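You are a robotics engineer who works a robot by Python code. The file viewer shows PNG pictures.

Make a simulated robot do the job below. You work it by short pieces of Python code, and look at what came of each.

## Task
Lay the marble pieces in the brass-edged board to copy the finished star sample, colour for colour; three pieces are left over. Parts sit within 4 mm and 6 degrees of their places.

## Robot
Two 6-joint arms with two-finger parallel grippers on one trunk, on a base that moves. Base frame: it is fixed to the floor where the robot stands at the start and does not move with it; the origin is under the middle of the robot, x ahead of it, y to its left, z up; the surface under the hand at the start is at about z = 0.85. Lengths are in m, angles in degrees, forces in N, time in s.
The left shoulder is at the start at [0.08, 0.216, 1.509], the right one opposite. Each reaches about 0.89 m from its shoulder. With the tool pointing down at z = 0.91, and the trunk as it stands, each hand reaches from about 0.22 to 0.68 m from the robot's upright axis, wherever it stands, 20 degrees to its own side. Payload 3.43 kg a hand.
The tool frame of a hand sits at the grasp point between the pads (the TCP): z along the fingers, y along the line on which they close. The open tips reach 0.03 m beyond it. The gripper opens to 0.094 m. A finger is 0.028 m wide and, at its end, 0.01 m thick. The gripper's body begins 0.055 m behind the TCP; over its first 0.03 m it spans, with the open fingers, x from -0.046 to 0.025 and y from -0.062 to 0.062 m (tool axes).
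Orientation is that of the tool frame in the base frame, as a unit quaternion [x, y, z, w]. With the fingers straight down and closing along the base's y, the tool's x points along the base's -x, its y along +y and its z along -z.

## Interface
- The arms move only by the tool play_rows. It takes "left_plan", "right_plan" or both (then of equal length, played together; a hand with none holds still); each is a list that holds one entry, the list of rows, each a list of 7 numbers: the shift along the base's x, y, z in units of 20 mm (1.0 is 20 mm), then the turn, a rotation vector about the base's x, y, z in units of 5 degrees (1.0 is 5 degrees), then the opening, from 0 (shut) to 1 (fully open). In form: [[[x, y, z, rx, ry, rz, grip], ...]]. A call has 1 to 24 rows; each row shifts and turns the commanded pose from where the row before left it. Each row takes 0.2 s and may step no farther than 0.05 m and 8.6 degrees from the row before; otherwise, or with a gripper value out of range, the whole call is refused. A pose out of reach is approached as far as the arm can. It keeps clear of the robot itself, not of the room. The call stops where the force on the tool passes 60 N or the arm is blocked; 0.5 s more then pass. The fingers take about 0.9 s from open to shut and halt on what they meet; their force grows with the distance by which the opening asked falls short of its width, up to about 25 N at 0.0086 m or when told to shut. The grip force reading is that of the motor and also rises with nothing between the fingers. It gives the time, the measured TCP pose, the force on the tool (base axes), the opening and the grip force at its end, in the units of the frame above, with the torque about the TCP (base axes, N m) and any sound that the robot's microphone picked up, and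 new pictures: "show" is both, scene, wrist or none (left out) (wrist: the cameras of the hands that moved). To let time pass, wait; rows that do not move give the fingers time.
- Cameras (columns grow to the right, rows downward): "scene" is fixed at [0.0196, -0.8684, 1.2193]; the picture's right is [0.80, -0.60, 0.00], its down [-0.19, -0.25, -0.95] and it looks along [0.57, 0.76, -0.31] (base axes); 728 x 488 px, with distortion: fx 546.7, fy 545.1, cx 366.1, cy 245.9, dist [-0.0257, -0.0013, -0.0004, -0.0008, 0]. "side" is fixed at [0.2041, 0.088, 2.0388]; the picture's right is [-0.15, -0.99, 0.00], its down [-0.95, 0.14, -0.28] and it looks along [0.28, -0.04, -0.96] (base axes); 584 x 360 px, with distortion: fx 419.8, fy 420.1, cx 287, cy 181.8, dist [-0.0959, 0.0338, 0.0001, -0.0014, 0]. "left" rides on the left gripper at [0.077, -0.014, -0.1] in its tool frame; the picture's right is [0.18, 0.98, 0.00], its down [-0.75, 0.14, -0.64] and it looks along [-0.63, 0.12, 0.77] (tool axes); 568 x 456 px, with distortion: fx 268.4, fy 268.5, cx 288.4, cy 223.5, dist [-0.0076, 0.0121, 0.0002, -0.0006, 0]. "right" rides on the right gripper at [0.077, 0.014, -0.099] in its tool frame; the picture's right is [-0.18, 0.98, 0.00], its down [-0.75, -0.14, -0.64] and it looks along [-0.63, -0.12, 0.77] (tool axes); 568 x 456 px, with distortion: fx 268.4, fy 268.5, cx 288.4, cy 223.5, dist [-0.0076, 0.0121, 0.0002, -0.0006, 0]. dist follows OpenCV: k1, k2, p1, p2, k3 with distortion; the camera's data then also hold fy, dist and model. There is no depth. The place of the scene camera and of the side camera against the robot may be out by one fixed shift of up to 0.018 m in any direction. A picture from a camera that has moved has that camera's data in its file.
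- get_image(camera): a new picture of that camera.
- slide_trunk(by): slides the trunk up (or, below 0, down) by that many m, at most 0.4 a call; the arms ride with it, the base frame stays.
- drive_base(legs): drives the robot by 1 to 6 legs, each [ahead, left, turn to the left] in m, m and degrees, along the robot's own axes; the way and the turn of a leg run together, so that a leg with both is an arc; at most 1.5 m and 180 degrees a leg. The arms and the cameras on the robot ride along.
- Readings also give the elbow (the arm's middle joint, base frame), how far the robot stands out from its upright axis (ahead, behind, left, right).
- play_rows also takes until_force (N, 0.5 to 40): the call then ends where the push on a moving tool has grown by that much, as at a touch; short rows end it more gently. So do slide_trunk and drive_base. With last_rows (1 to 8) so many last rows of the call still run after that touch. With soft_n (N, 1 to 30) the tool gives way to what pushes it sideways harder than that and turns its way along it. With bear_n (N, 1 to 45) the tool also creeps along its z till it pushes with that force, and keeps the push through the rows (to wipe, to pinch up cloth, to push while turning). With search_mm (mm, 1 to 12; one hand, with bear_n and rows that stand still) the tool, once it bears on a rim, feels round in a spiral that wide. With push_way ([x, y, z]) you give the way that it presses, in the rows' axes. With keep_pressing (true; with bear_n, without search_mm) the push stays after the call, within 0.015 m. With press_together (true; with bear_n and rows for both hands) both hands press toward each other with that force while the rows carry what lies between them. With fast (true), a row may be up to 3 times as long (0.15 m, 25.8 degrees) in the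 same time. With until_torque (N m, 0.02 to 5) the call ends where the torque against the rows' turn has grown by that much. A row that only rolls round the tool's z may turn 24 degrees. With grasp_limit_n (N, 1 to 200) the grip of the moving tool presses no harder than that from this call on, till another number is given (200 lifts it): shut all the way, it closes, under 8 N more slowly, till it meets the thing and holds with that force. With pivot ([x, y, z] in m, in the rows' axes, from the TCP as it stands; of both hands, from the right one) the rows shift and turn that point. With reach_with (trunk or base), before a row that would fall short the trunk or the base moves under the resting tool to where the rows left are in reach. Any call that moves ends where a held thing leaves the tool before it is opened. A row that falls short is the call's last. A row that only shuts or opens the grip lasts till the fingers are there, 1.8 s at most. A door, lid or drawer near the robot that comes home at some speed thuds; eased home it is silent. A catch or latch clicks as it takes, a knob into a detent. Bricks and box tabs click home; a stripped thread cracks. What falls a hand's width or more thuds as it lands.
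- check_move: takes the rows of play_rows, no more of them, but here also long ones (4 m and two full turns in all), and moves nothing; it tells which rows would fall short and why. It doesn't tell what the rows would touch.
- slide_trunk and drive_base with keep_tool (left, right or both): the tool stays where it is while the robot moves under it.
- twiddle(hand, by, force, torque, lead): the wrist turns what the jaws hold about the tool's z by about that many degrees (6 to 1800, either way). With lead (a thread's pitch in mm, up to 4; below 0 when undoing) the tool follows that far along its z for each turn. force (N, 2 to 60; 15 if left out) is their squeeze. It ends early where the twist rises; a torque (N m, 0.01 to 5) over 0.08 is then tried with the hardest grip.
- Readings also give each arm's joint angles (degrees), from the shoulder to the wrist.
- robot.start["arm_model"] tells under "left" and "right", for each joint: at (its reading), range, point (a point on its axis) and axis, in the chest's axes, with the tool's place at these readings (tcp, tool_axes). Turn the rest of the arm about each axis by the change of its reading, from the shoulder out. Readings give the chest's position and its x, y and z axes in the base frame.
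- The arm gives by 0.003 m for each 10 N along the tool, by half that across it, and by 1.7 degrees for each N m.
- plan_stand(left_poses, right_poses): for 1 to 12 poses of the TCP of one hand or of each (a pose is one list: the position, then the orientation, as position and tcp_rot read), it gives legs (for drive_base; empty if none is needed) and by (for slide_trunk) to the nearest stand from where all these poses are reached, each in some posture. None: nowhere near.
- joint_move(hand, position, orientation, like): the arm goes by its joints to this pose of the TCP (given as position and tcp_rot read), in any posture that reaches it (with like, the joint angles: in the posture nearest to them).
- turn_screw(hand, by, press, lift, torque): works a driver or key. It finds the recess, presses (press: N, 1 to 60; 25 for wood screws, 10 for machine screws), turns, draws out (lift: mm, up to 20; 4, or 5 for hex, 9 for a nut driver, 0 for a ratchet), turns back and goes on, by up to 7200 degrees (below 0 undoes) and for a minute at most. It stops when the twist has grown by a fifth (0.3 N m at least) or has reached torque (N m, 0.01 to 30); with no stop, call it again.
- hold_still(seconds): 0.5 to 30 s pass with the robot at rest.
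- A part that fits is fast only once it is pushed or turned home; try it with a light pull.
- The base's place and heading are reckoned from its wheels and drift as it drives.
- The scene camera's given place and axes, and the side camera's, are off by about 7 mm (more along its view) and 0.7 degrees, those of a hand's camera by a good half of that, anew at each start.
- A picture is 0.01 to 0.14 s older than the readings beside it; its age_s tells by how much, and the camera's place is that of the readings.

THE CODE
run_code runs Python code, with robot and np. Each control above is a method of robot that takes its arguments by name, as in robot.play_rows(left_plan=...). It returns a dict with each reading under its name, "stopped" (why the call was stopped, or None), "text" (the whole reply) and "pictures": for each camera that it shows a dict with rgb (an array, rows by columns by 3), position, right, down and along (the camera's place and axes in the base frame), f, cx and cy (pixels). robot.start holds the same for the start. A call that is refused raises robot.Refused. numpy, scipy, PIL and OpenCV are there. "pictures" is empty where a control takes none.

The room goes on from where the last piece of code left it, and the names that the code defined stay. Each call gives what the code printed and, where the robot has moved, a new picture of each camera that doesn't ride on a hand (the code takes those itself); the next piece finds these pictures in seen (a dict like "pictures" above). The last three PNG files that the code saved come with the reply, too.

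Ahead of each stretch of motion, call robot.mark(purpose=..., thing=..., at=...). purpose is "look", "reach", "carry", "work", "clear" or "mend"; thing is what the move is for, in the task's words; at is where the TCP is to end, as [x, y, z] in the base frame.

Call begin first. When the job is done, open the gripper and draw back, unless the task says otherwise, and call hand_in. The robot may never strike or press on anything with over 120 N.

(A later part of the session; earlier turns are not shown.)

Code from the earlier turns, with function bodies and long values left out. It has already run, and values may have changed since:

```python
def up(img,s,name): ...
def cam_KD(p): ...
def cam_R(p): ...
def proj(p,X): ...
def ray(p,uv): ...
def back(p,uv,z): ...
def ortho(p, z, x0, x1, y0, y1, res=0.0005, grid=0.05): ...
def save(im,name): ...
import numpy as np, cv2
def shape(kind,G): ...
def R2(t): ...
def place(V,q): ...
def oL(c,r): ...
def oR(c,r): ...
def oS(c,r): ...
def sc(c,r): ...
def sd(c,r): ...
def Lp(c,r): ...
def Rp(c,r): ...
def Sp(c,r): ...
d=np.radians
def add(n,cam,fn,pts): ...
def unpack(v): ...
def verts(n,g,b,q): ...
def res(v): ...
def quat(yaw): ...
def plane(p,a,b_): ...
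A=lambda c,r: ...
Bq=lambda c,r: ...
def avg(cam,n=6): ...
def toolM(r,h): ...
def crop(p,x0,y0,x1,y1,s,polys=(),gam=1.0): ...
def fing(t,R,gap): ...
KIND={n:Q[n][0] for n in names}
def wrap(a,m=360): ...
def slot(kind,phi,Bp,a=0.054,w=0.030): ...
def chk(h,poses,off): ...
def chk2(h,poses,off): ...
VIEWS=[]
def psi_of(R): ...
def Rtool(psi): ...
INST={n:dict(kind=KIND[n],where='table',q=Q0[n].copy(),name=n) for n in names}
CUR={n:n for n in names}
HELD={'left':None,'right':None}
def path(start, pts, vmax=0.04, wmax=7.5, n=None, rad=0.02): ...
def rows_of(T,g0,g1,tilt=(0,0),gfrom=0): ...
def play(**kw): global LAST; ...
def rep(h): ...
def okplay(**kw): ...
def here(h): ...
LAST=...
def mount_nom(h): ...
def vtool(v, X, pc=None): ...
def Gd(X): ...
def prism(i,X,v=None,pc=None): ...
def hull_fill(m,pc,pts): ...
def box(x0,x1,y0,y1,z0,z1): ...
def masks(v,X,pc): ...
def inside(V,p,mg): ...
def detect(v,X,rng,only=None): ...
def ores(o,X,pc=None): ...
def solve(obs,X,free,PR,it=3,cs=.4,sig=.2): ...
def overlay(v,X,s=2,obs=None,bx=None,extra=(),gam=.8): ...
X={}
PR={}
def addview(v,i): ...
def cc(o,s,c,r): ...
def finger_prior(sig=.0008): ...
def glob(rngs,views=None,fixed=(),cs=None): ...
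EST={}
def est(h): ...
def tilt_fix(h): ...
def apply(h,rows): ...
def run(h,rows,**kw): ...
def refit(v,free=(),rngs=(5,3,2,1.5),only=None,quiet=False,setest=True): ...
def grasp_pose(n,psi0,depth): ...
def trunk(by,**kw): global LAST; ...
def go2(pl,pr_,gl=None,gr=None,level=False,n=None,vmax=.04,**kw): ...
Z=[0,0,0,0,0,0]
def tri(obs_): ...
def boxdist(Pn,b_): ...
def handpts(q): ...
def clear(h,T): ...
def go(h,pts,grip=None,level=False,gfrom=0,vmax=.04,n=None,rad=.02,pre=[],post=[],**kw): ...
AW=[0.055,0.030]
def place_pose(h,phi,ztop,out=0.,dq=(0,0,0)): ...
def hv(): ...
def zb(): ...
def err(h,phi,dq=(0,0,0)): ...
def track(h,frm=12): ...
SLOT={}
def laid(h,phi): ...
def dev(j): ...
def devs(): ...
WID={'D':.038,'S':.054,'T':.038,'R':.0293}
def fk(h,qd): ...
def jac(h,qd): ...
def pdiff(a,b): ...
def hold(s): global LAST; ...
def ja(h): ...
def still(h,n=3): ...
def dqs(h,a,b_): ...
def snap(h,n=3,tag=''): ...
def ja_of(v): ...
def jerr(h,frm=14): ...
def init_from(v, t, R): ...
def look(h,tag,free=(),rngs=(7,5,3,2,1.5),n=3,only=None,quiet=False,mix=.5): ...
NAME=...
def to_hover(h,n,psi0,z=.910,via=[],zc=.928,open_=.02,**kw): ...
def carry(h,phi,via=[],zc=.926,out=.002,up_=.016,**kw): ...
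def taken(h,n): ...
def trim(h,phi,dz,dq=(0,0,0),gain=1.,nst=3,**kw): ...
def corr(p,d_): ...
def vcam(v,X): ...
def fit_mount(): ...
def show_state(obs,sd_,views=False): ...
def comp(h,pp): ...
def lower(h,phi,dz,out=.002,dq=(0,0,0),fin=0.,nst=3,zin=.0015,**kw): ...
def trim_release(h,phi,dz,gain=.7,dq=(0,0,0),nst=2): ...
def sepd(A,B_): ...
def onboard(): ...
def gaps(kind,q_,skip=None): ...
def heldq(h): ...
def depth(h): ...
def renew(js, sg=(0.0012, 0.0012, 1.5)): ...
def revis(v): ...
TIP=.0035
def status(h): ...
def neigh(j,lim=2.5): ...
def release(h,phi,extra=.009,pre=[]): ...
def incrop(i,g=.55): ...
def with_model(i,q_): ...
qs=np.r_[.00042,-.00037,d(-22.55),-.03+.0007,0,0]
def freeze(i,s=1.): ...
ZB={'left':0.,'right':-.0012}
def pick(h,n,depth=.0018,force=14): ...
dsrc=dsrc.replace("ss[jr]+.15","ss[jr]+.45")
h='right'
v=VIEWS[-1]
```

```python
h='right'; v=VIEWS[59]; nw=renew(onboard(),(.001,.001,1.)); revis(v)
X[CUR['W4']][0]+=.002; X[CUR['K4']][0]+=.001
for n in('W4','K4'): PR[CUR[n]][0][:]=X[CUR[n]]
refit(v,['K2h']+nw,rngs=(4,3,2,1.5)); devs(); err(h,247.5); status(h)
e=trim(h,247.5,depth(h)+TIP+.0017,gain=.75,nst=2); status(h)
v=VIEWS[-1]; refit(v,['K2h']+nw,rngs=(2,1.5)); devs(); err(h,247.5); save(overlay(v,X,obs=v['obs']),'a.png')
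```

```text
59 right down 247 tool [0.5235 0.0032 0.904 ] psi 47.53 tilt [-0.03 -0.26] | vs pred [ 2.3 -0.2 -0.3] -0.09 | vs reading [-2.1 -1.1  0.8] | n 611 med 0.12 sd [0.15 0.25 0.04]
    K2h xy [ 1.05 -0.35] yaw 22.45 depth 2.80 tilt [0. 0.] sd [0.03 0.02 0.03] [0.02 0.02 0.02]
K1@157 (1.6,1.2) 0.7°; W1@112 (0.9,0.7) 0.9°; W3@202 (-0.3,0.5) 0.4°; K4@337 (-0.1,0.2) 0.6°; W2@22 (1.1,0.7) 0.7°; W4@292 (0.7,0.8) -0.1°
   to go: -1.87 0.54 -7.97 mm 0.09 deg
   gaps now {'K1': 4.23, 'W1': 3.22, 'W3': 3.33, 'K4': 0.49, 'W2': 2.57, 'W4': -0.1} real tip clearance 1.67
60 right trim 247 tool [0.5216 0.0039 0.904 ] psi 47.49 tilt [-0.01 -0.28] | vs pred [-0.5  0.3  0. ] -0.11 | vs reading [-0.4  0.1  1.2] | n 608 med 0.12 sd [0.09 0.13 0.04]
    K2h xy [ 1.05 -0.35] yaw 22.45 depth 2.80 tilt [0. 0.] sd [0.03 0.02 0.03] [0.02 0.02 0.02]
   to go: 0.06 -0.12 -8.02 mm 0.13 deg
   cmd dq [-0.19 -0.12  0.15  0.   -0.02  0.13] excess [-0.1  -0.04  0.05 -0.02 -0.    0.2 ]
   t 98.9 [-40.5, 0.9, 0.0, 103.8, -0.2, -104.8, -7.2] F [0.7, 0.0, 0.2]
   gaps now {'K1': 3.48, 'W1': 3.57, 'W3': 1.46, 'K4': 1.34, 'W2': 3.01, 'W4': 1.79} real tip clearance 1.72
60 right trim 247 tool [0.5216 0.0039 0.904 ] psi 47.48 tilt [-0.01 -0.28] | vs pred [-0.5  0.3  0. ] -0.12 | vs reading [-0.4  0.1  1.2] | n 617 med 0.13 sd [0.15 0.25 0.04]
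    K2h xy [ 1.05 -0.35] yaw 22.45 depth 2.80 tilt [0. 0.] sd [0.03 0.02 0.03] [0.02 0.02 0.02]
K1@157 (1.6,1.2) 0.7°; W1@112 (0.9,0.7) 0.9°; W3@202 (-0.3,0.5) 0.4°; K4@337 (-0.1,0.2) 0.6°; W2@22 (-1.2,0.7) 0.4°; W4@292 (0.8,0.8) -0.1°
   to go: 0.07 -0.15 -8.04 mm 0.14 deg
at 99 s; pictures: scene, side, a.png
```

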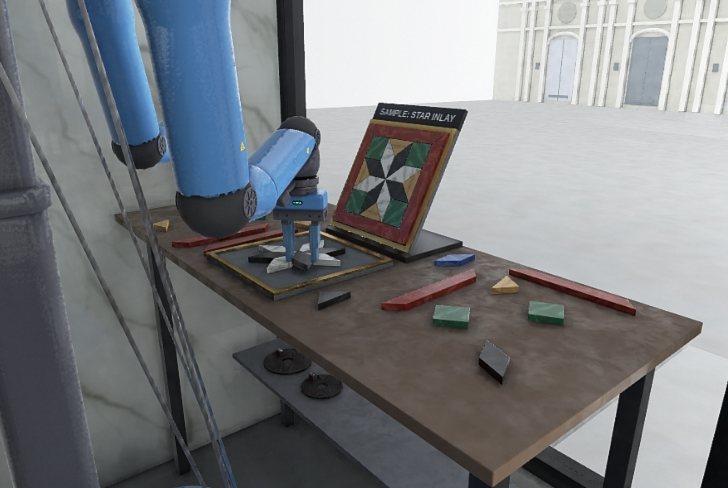

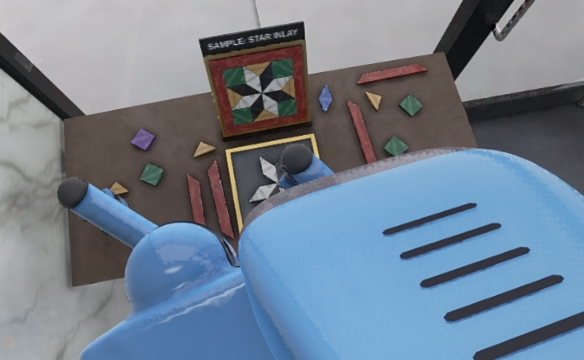

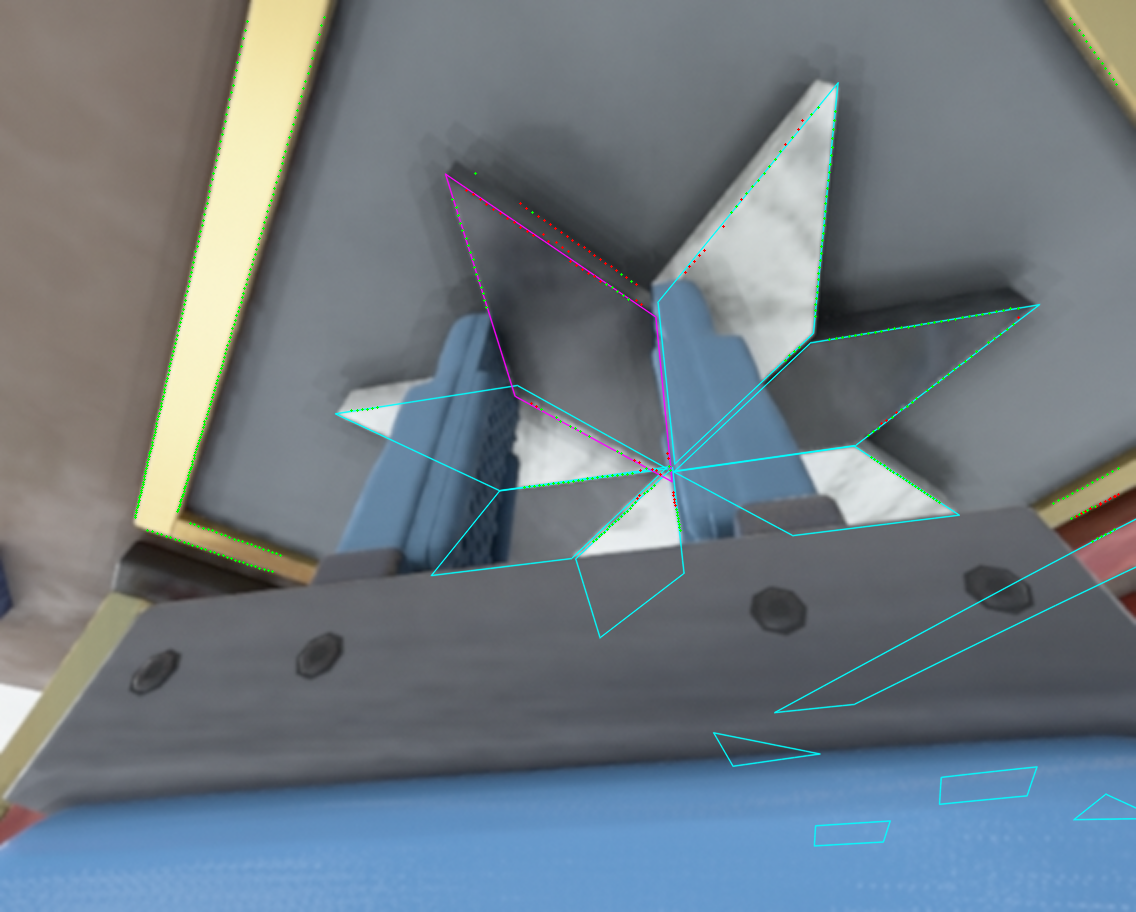

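```python
h='right'; v=release(h,247.5); devs()
save(overlay(v,X,obs=v['obs'],s=4,bx=(130,20,530,300)),'a.png')
to_hover('right','K3',30); v=pick('right','K3'); save(overlay(v,X,obs=v['obs'],s=3,bx=(100,30,470,330)),'b.png')
v=carry('right',67.5,out=.0045,up_=.017); status('right'); print(gaps('D',slot('D',67.5,X['B'],*AW))); save(overlay(v,X,obs=v['obs']),'c.png')
```

```text
by hand [ 0.19  0.16 -0.13]
61 right let go K2b tool [0.5218 0.004  0.9043] psi 47.49 tilt [-0.02 -0.28] | vs pred [0.3 0.1 0.2] 0.01 | vs reading [-0.5  0.1  1.2] | n 574 med 0.11 sd [0.13 0.15 0.04]
after [ 0.28  0.39 -0.01]
K1@157 (1.6,1.2) 0.7°; W1@112 (0.9,0.7) 0.9°; K2@247 (0.3,0.4) -0.0°; W3@202 (-0.4,0.4) 0.3°; K4@337 (-0.1,0.2) 0.6°; W2@22 (-1.4,0.6) 0.3°; W4@292 (0.5,1.0) 0.1°
62 right over K3 tool [ 0.5455 -0.4521  0.9109] psi 30.93 tilt [-0.04  0.26] | vs pred [-2.1 -0.2  0.9] 0.38 | vs reading [-2.3  0.2  0.1] | n 150 med 0.18 sd [0.51 0.36 0.39]
   grasp delta [ 0.0019  0.0002 -0.0268 -0.1156]
63 right shut K3 tool [ 0.5493 -0.4511  0.8846] psi 30.46 tilt [-0.07 -0.28] | vs pred [ 1.9  0.8 -1.5] -0.36 | vs reading [-0.9  0.5  0.1] | n 77 med 0.27 sd [0.69 0.47 0.69]
    K3h xy [-0.32 -0.31] yaw 22.57 depth 3.42 tilt [0.05 0.44] sd [0.13 0.09 0.26] [0.11 0.24 0.21]
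   gap 0.0373 grip 12.7 depth by tool z 4.52
64 right over 67 tool [0.5598 0.1029 0.9149] psi 47.40 tilt [0.23 0.36] | vs pred [ 1.1 -1.6  2.6] -0.10 | vs reading [-1.9 -0.4 -0.3] | n 893 med 0.30 sd [0.08 0.13 0.05]
    K3h xy [-0.34 -0.3 ] yaw 22.56 depth 3.40 tilt [0.05 0.44] sd [0.03 0.02 0.03] [0.02 0.02 0.02]
   to go: -2.57 -2.59 -19.55 mm 0.11 deg
   gaps now {'K1': 2.95, 'W1': 2.14, 'K2': 3.42, 'W3': 4.92, 'K4': 4.63, 'W2': -0.55, 'W4': 4.46} real tip clearance 12.65
{'K1': -0.11, 'W1': -0.6, 'K2': 0.93, 'W3': 2.21, 'K4': 1.99, 'W2': -0.43, 'W4': 1.35}
at 110 s; pictures: scene, side, a.png, b.png, c.png
```

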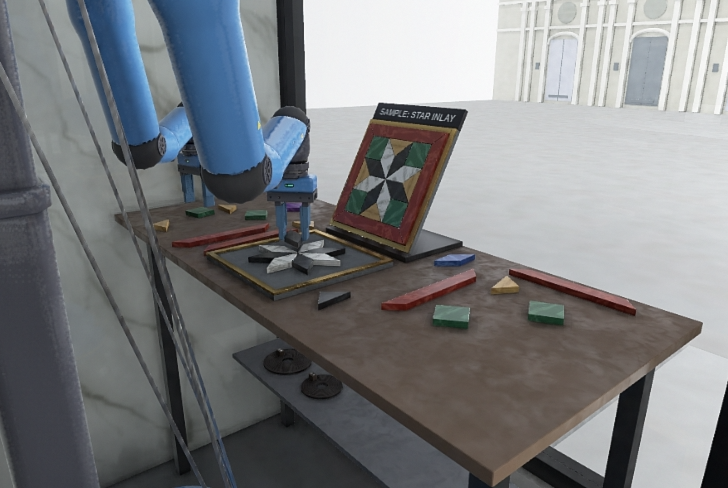

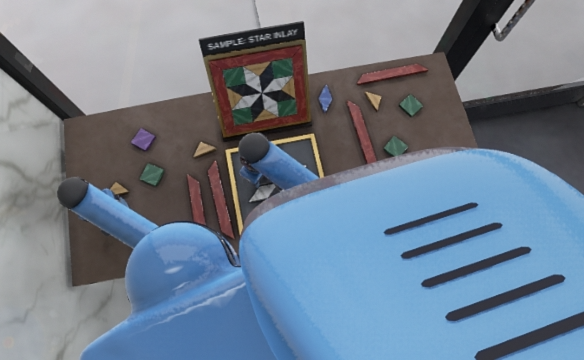

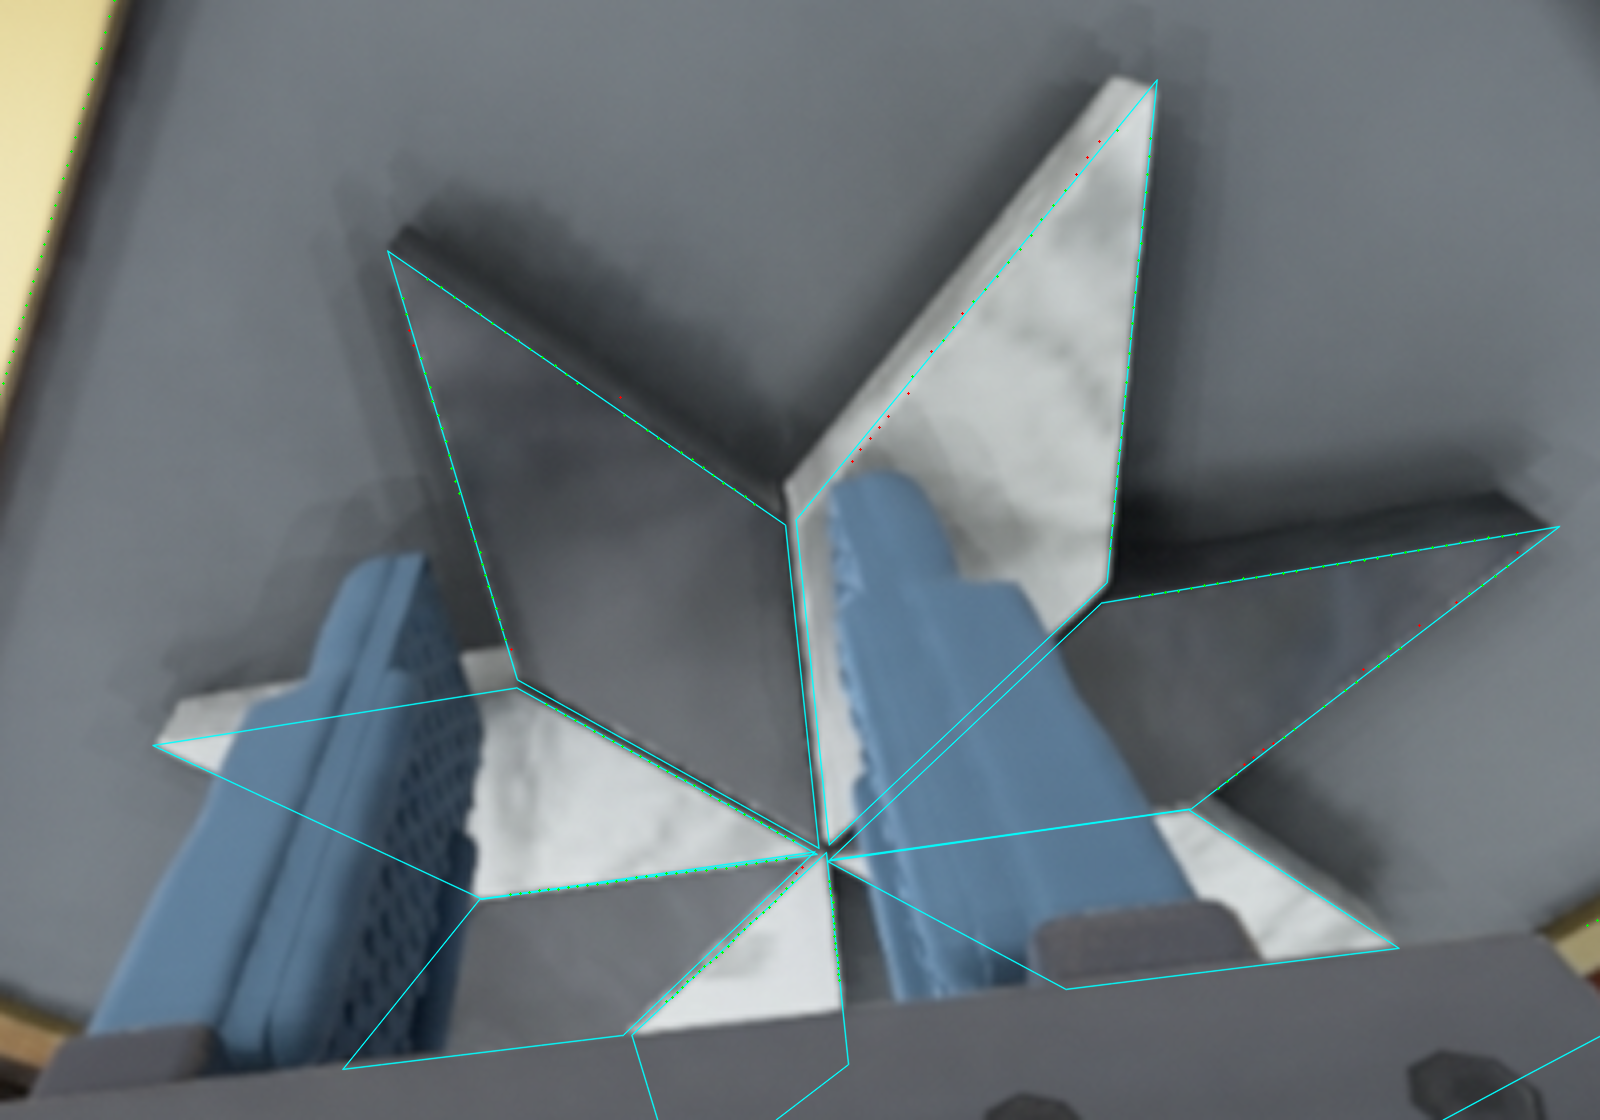

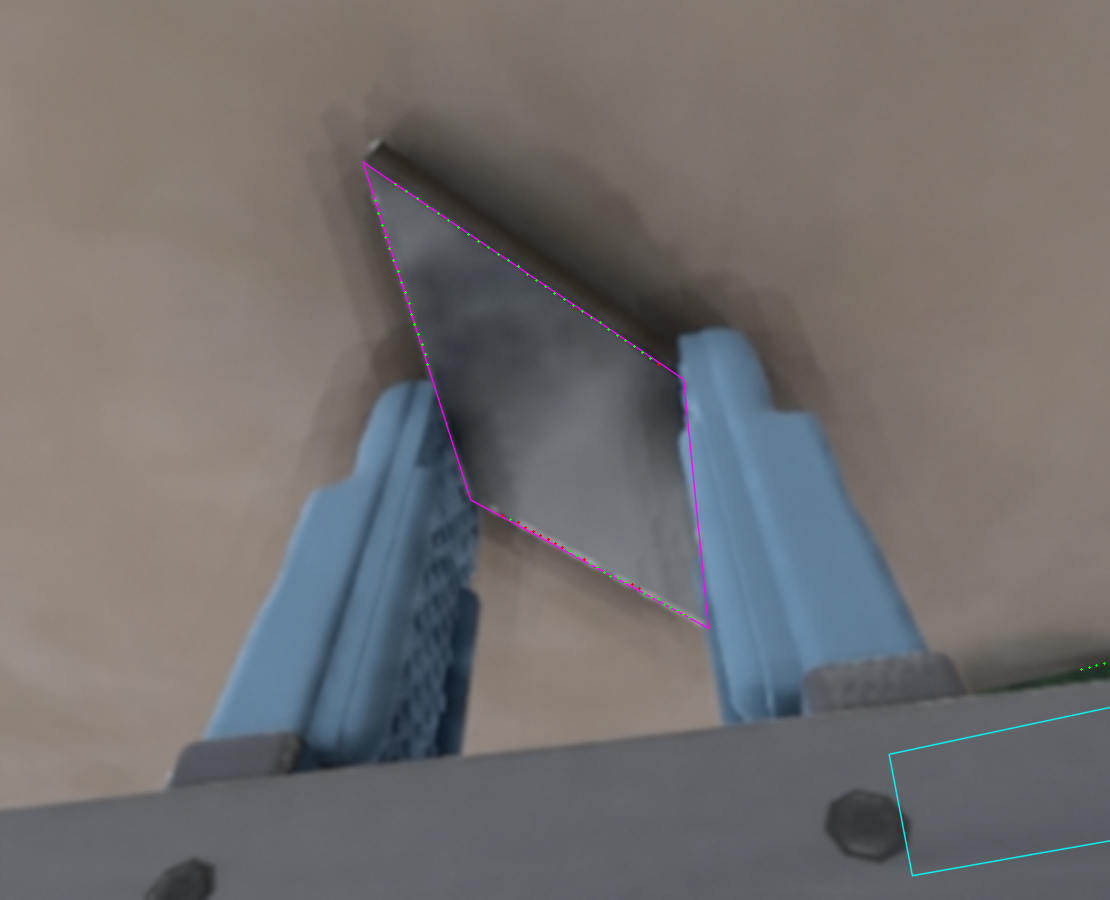

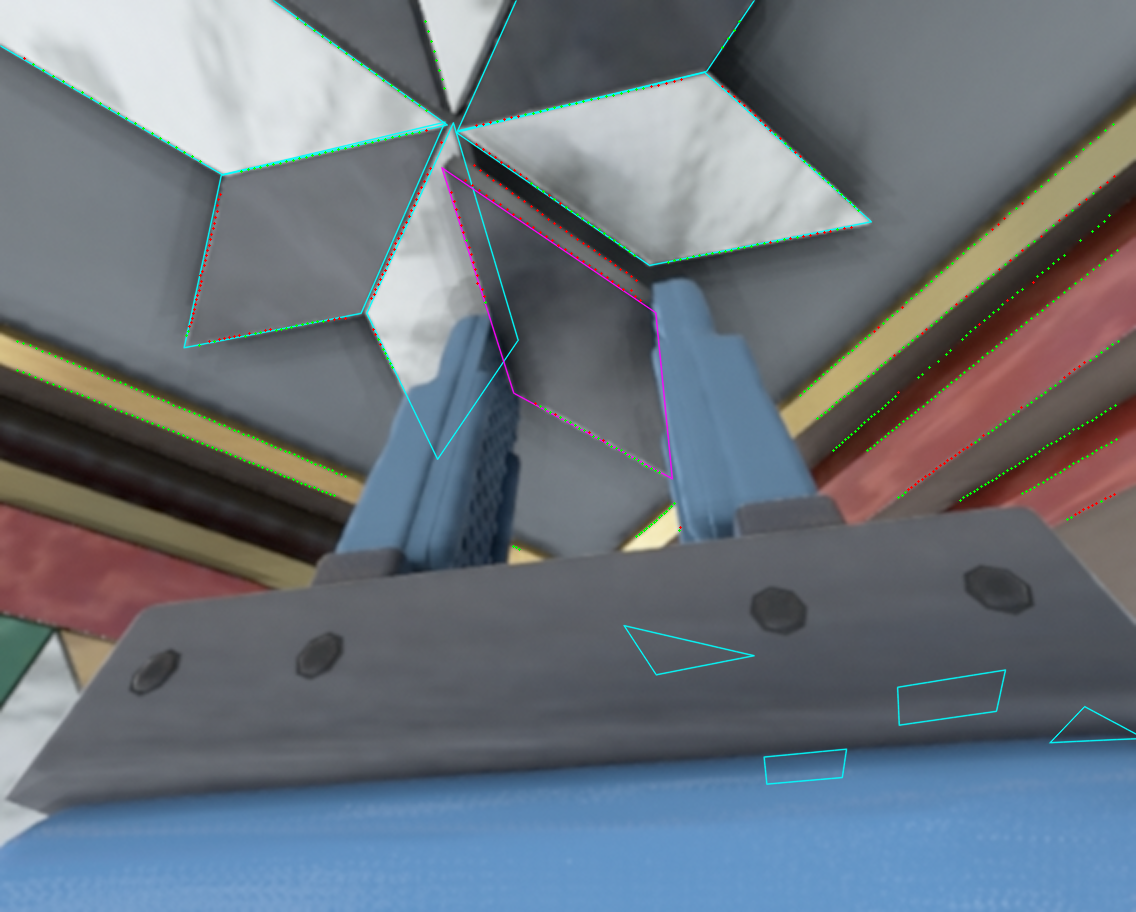

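```python
def restate(ids,rngs=(3,2,1.5),sg=(.001,.001,1.)):
    js=onboard(); vs=[VIEWS[i] for i in ids]; pr={}
    for v in vs: v['vis']=[i for i in v['vis'] if INST[i]['where']=='table']+js; pr['v%d'%v['id']]=PR['v%d'%v['id']]
    for j in js: pr[j]=(X[j].copy(),np.array([sg[0],sg[1],d(sg[2])]))
    for rg in rngs:
        ob=sum([detect(v,X,rg) for v in vs],[]); s=solve(ob,X,list(pr),pr,it=3,cs=max(.35,rg/4))
    for v in vs: v['obs']=[o for o in ob if o['v'] is v]
    h=vs[-1]['cam']; EST[h]=list(vtool(vs[-1],X)) if vs[-1] is [v for v in VIEWS if v['cam']==h][-1] else EST[h]
    print('; '.join('%s@%d (%.1f,%.1f) %.1f° ±%.1f'%(j[:2],SLOT[j],*dev(j),1000*s[j][:2].max()) for j in sorted(js,key=lambda j:(INST[j]['kind'],SLOT[j]))))
    print('med',np.median(np.abs(np.concatenate([ores(o,X) for o in ob]))).round(2))
h='right'; X['K3h']=np.r_[-.0006,-.00035,d(22.45),-.03+.0039,0,0]; freeze('K3h',.2)
restate([61,64]); print(est(h).round(4)); err(h,67.5); status(h); print(gaps('D',slot('D',67.5,X['B'],*AW)))
for j in onboard(): print(j[:2],gaps('D',X[j],skip=j))
v=VIEWS[64]; save(overlay(v,X,obs=v['obs'],s=3,bx=(0,0,500,270)),'c.png')
```

```text
W2@22 (-1.5,0.4) 0.3° ±0.1; W1@112 (0.6,1.0) 0.7° ±0.1; K1@157 (1.8,1.1) 0.7° ±0.2; W3@202 (-0.4,0.3) 0.2° ±0.1; K2@247 (0.3,0.4) 0.0° ±0.1; W4@292 (0.5,1.1) -0.1° ±0.1; K4@337 (-0.8,1.1) 0.1° ±0.2
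med 0.17
[ 0.5597  0.1029  0.9149 47.5111]
   to go: -2.32 -2.41 -20.00 mm 0.11 deg
   gaps now {'K1': 2.58, 'W1': 2.32, 'K2': 3.16, 'W3': 4.59, 'K4': 3.21, 'W2': -0.39, 'W4': 3.96} real tip clearance 12.60
{'K1': -0.29, 'W1': -0.15, 'K2': 0.92, 'W3': 2.15, 'K4': 0.71, 'W2': -0.34, 'W4': 1.3}
K1 {'W1': 0.09, 'K2': 3.01, 'W3': 1.75, 'K4': 1.72, 'W2': 0.41, 'W4': 2.27}
W1 {'K1': 0.09, 'K2': 2.94, 'W3': 3.42, 'K4': 1.98, 'W2': 0.69, 'W4': 1.49}
K2 {'K1': 3.01, 'W1': 2.94, 'W3': 1.41, 'K4': 1.35, 'W2': 1.46, 'W4': 1.19}
W3 {'K1': 1.75, 'W1': 3.42, 'K2': 1.41, 'K4': 1.84, 'W2': 0.7, 'W4': 2.75}
K4 {'K1': 1.72, 'W1': 1.98, 'K2': 1.35, 'W3': 1.84, 'W2': 0.16, 'W4': -0.11}
W2 {'K1': 0.41, 'W1': 0.69, 'K2': 1.46, 'W3': 0.7, 'K4': 0.16, 'W4': 0.7}
W4 {'K1': 2.27, 'W1': 1.49, 'K2': 1.19, 'W3': 2.75, 'K4': -0.11, 'W2': 0.7}
at 110 s; pictures: c.png
```

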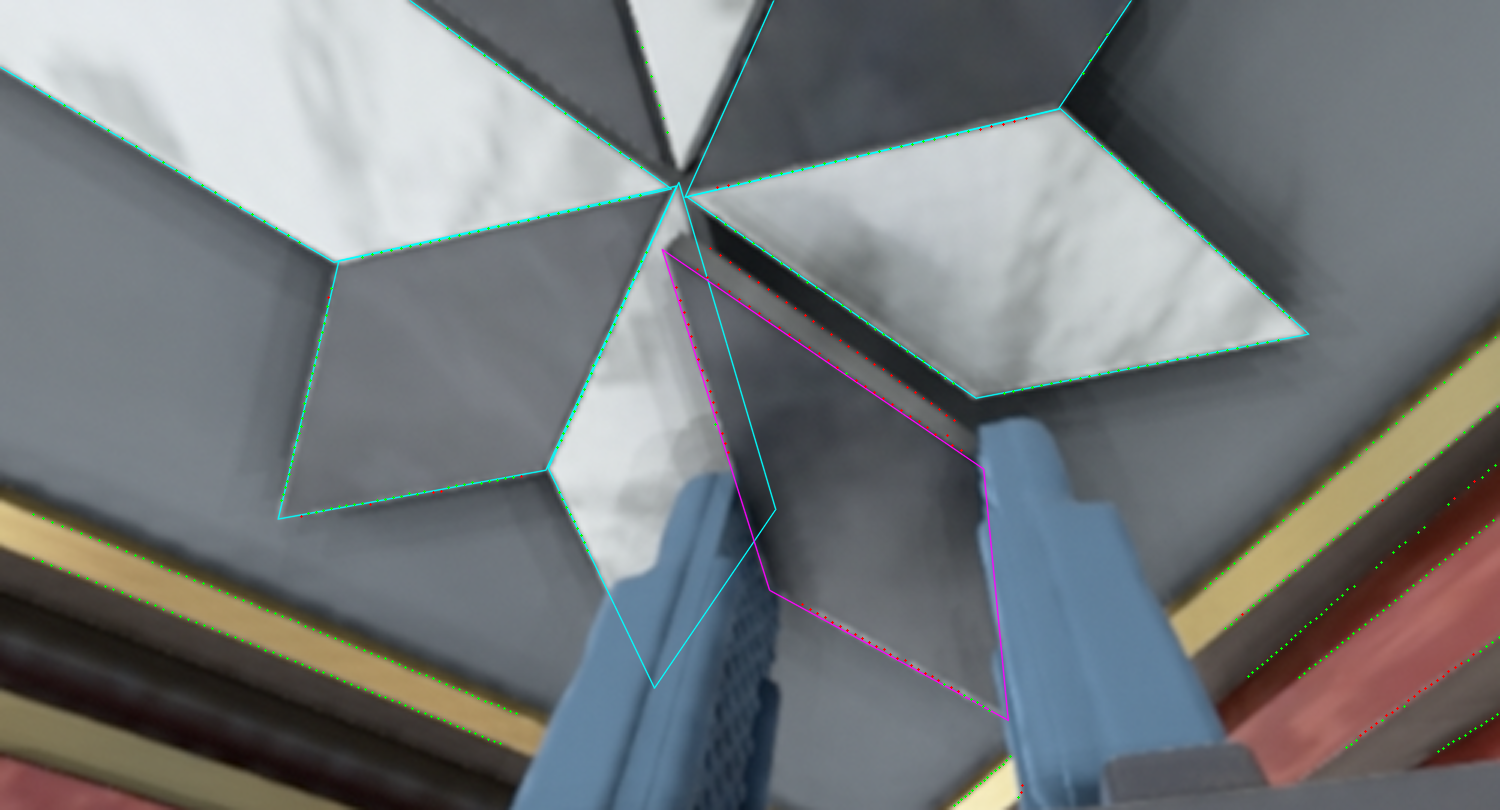

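```python
def lower(h,phi,dz,out=.002,dq=(0,0,0),fin=0.,nst=2,zin=.0008,rho=.45,z1=.0145,**kw):
    n=HELD[h]; a=len(VIEWS)-1; v0=VIEWS[a]
    pp=place_pose(h,phi,zb()+dz,out=fin,dq=dq); p1=place_pose(h,phi,zb()+z1,out=out,dq=dq); p2=place_pose(h,phi,zb()+dz+zin,out=out,dq=dq)
    c_=np.r_[rho*(EST[h][0]-v0['pred'][0]),0]; c_[2]=max(c_[2],0); print('   comp',(c_*1000).round(2))
    go(h,[p1+c_*[.5,.5,0,0],p2+c_,pp+c_],n=6,rad=.002,post=still(h,nst),**kw)
    v=look(h,'down %d'%phi,[n]); e=err(h,phi,dq); dqs(h,a,v['id']); ja(h); return e
h='right'
e=lower(h,67.5,depth(h)+TIP+.0016,out=.006,fin=.0014,dq=(-.0003,0,0),until_force=4); status(h)
v=VIEWS[-1]; save(overlay(v,X,obs=v['obs'],s=3,bx=(0,0,500,270)),'c.png')
```

```text
comp [ 0.43 -0.71  1.13  0.  ]
65 right down 67 tool [0.5577 0.1013 0.904 ] psi 48.01 tilt [0.18 0.29] | vs pred [-0.3  0.1 -1.1] 0.38 | vs reading [-1.6 -1.6  0.3] | n 748 med 0.24 sd [0.06 0.1  0.04]
    K3h xy [-0.62 -0.34] yaw 22.45 depth 3.88 tilt [0. 0.] sd [0.03 0.02 0.03] [0.02 0.02 0.02]
   to go: -0.55 -0.75 -9.04 mm -0.38 deg
   cmd dq [-0.   -0.52 -1.04  0.    1.56 -0.11] excess [-0.06  0.02 -0.22 -0.03  0.11 -0.33]
   t 111.6 [-46.8, 15.3, 0.0, 85.3, 0.1, -100.4, -1.3] F [-0.1, -1.0, -0.6]
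   gaps now {'K1': 0.39, 'W1': 0.53, 'K2': 1.4, 'W3': 2.84, 'K4': 1.44, 'W2': -0.07, 'W4': 1.45} real tip clearance 1.66
at 112 s; pictures: scene, side, c.png
```

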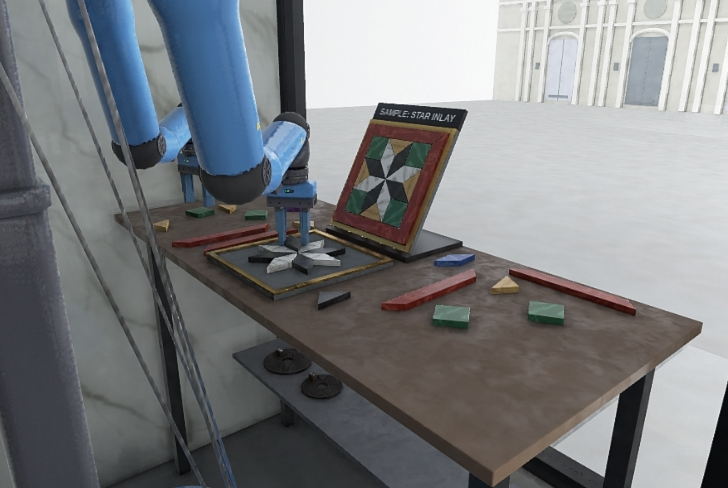

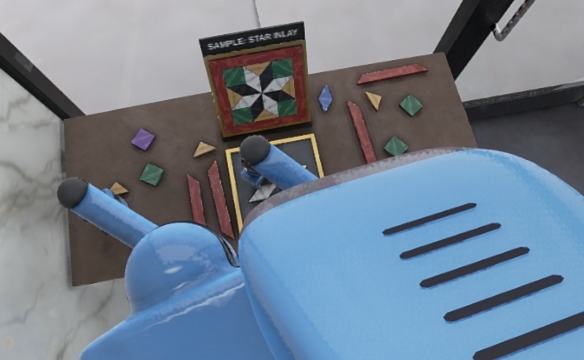

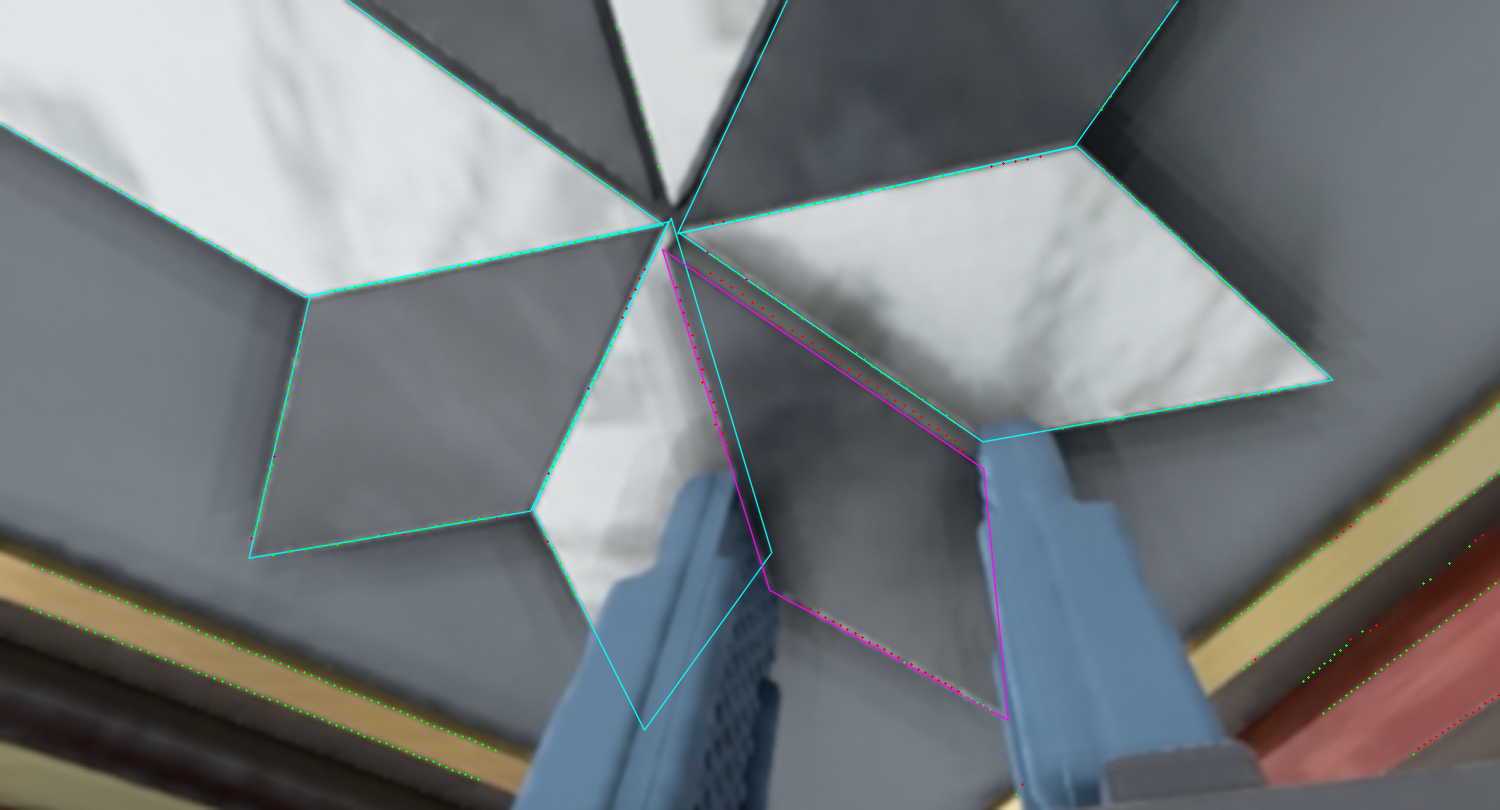

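```python
h='right'; v=release(h,67.5); restate([v['id']],sg=(.0006,.0006,.7))
save(overlay(v,X,obs=v['obs'],s=3,bx=(0,0,500,270)),'a.png'); save(crop(vcam(v,X),0,0,500,270,3,gam=.7),'b.png')
v=to_hover('right','G4',36); save(overlay(v,X,obs=v['obs']),'c.png')
```

```text
by hand [0.52 0.7  0.3 ]
66 right let go K3b tool [0.5579 0.1012 0.9038] psi 47.89 tilt [0.2  0.32] | vs pred [ 0.3 -0.1 -0.2] -0.12 | vs reading [-1.6 -1.8  0.4] | n 742 med 0.19 sd [0.08 0.15 0.19]
after [-0.54  1.4   0.33]
W2@22 (-0.9,-0.3) 0.1° ±0.2; K3@67 (-0.4,1.4) 0.3° ±0.2; W1@112 (0.6,0.9) 0.5° ±0.2; K1@157 (1.8,0.9) 1.3° ±0.6; W3@202 (-0.2,0.2) 0.1° ±0.5; K2@247 (0.3,0.4) 0.0° ±0.6; W4@292 (0.5,0.8) -0.2° ±0.2; K4@337 (-0.8,0.6) 0.2° ±0.2
med 0.18
67 right over G4 tool [ 0.7302 -0.4007  0.9098] psi 33.66 tilt [-0.34 -0.07] | vs pred [-2.4 -0.4 -0.2] -0.23 | vs reading [-2.4  0.3 -0.4] | n 222 med 0.19 sd [0.34 0.31 0.34]
   grasp delta [ 0.0009 -0.0013 -0.0256  0.4861]
at 116 s; pictures: scene, side, a.png, b.png, c.png
```

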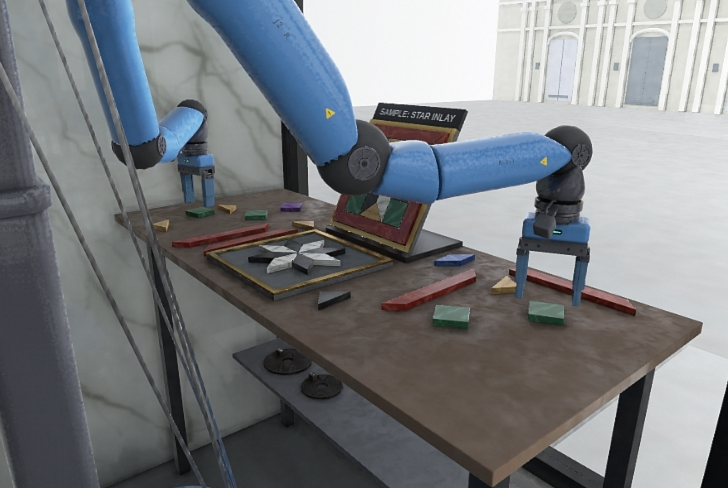

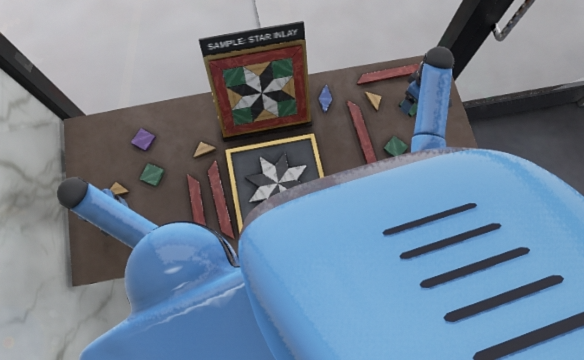

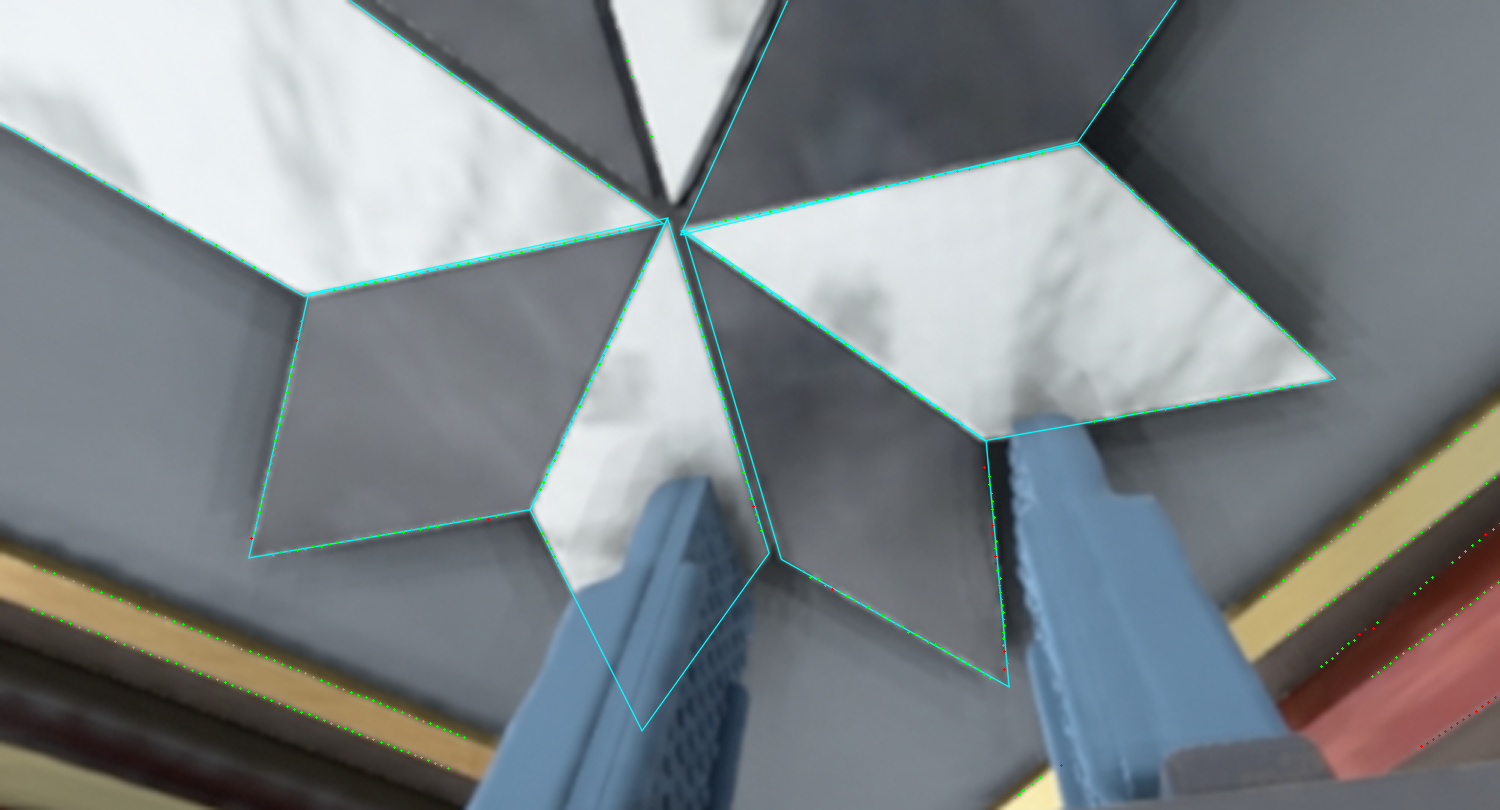

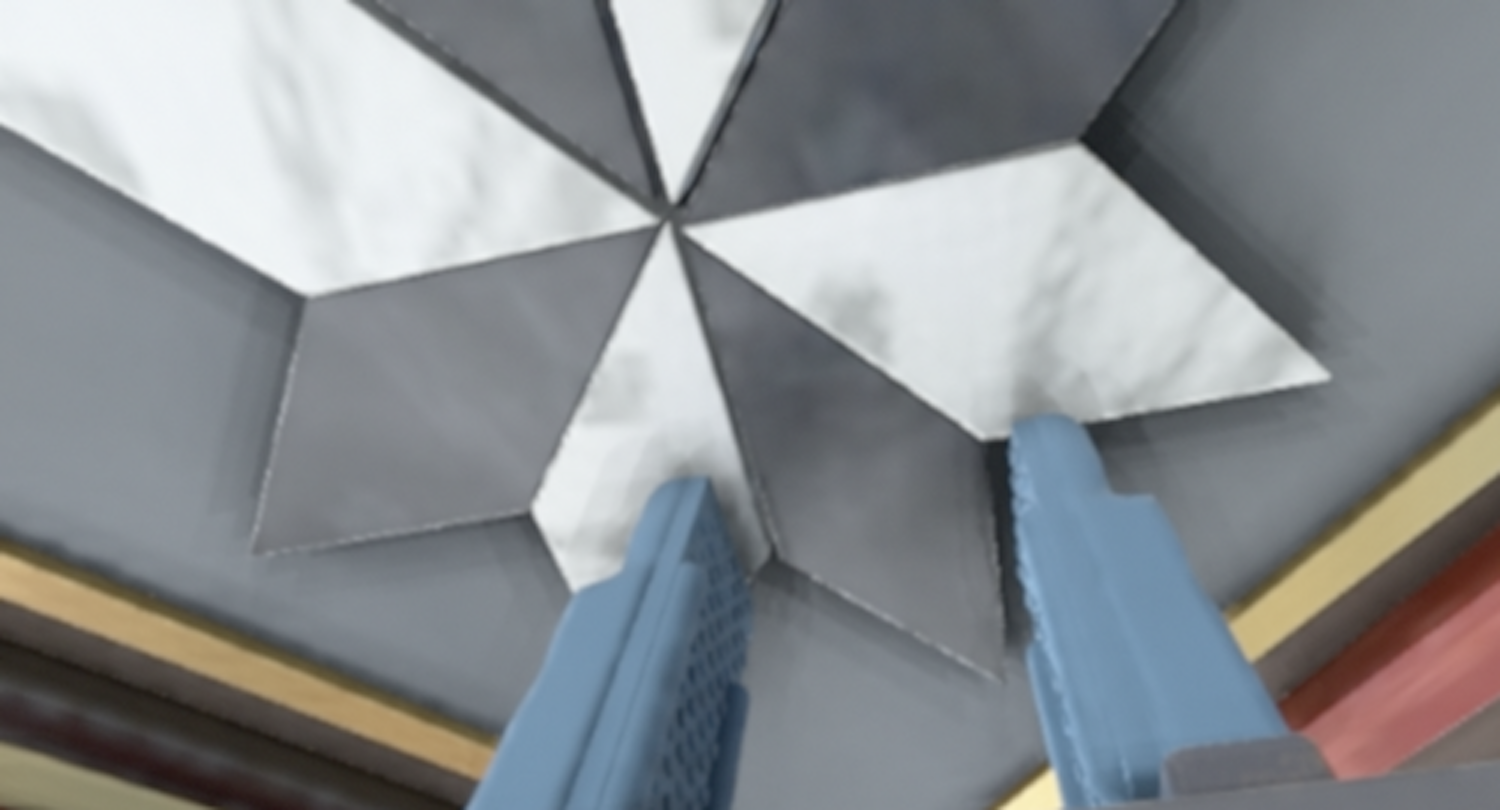

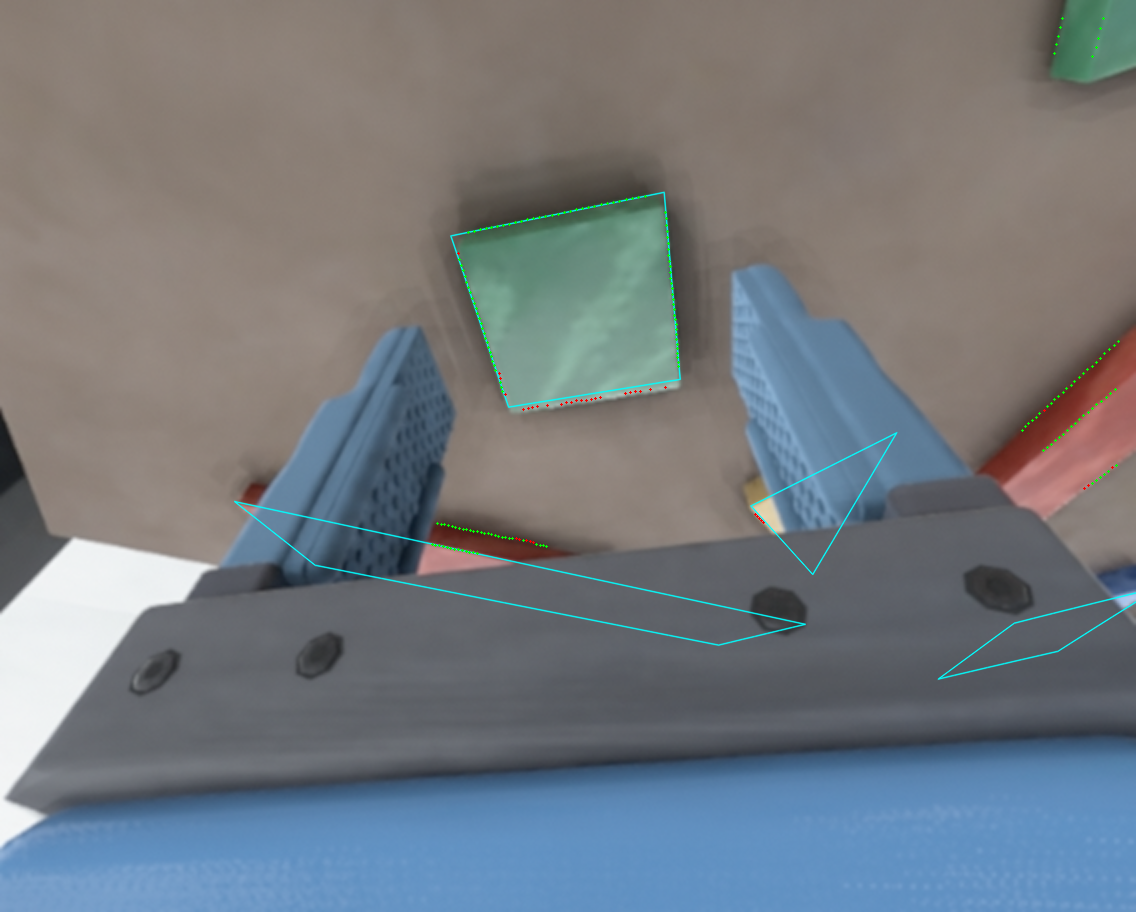

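```python
def seek(v,n):
    # try several starts along the view for one table piece, keep the best
    h=v['cam']; t,R=vtool(v,X); ah=-R[:2,0]; x0=X[n].copy(); best=None
    for s_ in(0,-2,2,-4,4):
        X[n]=x0+np.r_[ah*s_/1000,0]; pr={n:(X[n].copy(),[.003,.003,d(2)])}
        for rg in(3,2,1.5):
            ob=detect(v,X,rg,[n])
            if ob: solve(ob,X,[n],pr,it=2,cs=.5)
        sc_=sum((np.abs(ores(o,X))<.7).sum() for o in ob)
        if best is None or sc_>best[0]+3: best=(sc_,X[n].copy())
    X[n]=best[1]; print('   seek',n,best[0],((X[n]-x0)[:2]*1000).round(1)); refit(v,[n],rngs=(2,1.5),quiet=True)
seek(VIEWS[67],'G4'); save(overlay(VIEWS[67],X,obs=VIEWS[67]['obs'],s=3,bx=(100,30,470,330)),'a.png')
def to_hover(h,n,psi0,z=.910,via=[],zc=.928,open_=.02,**kw):
    gp=grasp_pose(n,psi0,.005); robot.mark(purpose='reach',thing=NAME[n[0]],at=gp[:3].tolist()); e=est(h)
    go(h,[np.r_[e[:2],zc,e[3]]]+via+[np.r_[gp[:2],zc,gp[3]],np.r_[gp[:2],z,gp[3]]],grip=(WID[KIND[n]]+open_)/.094,gfrom=3,rad=.025,level=True,**kw)
    v=look(h,'over '+n,[n]); seek(v,n); print('   grasp delta',(grasp_pose(n,psi0,.005)-est(h)).round(4)); return v
def pick(h,n,depth=.0018,force=14):
    if VIEWS[-1]['tag']!='over '+n: seek(look(h,'over '+n,[n]),n)
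    v0=[v for v in VIEWS if v['tag']=='over '+n][0]
    gp=grasp_pose(n,est(h)[3],depth); gp[:3]+=.45*(vtool(v0,X)[0]-v0['pred'][0]); robot.mark(purpose='reach',thing=NAME[n[0]],at=gp[:3].tolist())
    gp[2]-=.0004*(h=='right')
    go(h,[gp+[0,0,.012,0],gp],n=5,rad=.008,level=True,post=[Z+[0]],grasp_limit_n=force)
    taken(h,n); i=n+'h'
    v=look(h,'shut '+n,[],quiet=True,only=[j for j in CUR.values() if j!=i]+['I','O'])
    t,R=EST[h]; ps_=d(psi_of(R)); dz=Gd(X)['zt']-t[2]; X[i][0]=(R2(-ps_)@(X[n][:2]-t[:2]))[0]; X[i][3]=dz
    PR[i][0][0]=X[i][0]; PR[i][0][3]=dz; PR[i][1][3]=.0005; print('   by scene x %.2f depth %.2f'%(X[i][0]*1000,(dz+.03)*1000))
    refit(v,[i],rngs=(3,2,1.5)); freeze(i,.2 if n[0]=='K' else 1)
    print('   gap',LAST[h+'_finger_gap'],'grip',LAST[h+'_gripper_force'])
    if abs(LAST[h+'_finger_gap']-WID[KIND[n]])>.004: raise RuntimeError('grip width')
    return v
v=pick('left','G2'); save(overlay(v,X,obs=v['obs'],s=3,bx=(100,30,470,330)),'b.png')
v=carry('left',135,out=.004,up_=.017); status('left'); print(gaps('S',slot('S',135,X['B'],*AW))); save(overlay(v,X,obs=v['obs']),'c.png')
```

```text
seek G4 120 [2.6 1.7]
68 left over G2 tool [0.5174 0.5383 0.9102] psi 15.86 tilt [0.12 0.09] | vs pred [-0.2 -0.  -0.1] 0.01 | vs reading [-1.   0.2 -0. ] | n 384 med 0.17 sd [0.26 0.23 0.21]
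   seek G2 144 [-0.  0.]
   by scene x -0.40 depth 0.52
69 left shut G2 tool [0.5189 0.5386 0.8886] psi 16.30 tilt [-0.01  0.08] | vs pred [0.8 0.3 1.1] -0.09 | vs reading [-1.7  0.   0. ] | n 316 med 0.14 sd [0.3  0.21 0.3 ]
    G2h xy [-0.12  0.01] yaw -0.04 depth -0.01 tilt [0.01 0.2 ] sd [0.14 0.08 0.24] [0.12 0.22 0.18]
   gap 0.0536 grip 12.3
70 left over 135 tool [0.4662 0.117  0.9142] psi 2.75 tilt [-0.14 -0.34] | vs pred [-1.6 -1.1 -1.6] 0.14 | vs reading [-2.  -0.3  0.4] | n 1483 med 0.26 sd [0.07 0.08 0.04]
    G2h xy [ 0.06 -0.05] yaw -0.02 depth 0.08 tilt [0.   0.22] sd [0.08 0.06 0.12] [0.07 0.1  0.09]
   to go: 4.41 -1.54 -15.52 mm -0.16 deg
   gaps now {'K1': 1.73, 'W1': 5.67} real tip clearance 11.94
{'K1': -0.0, 'W1': 1.19}
at 122 s; pictures: scene, side, a.png, b.png, c.png
```

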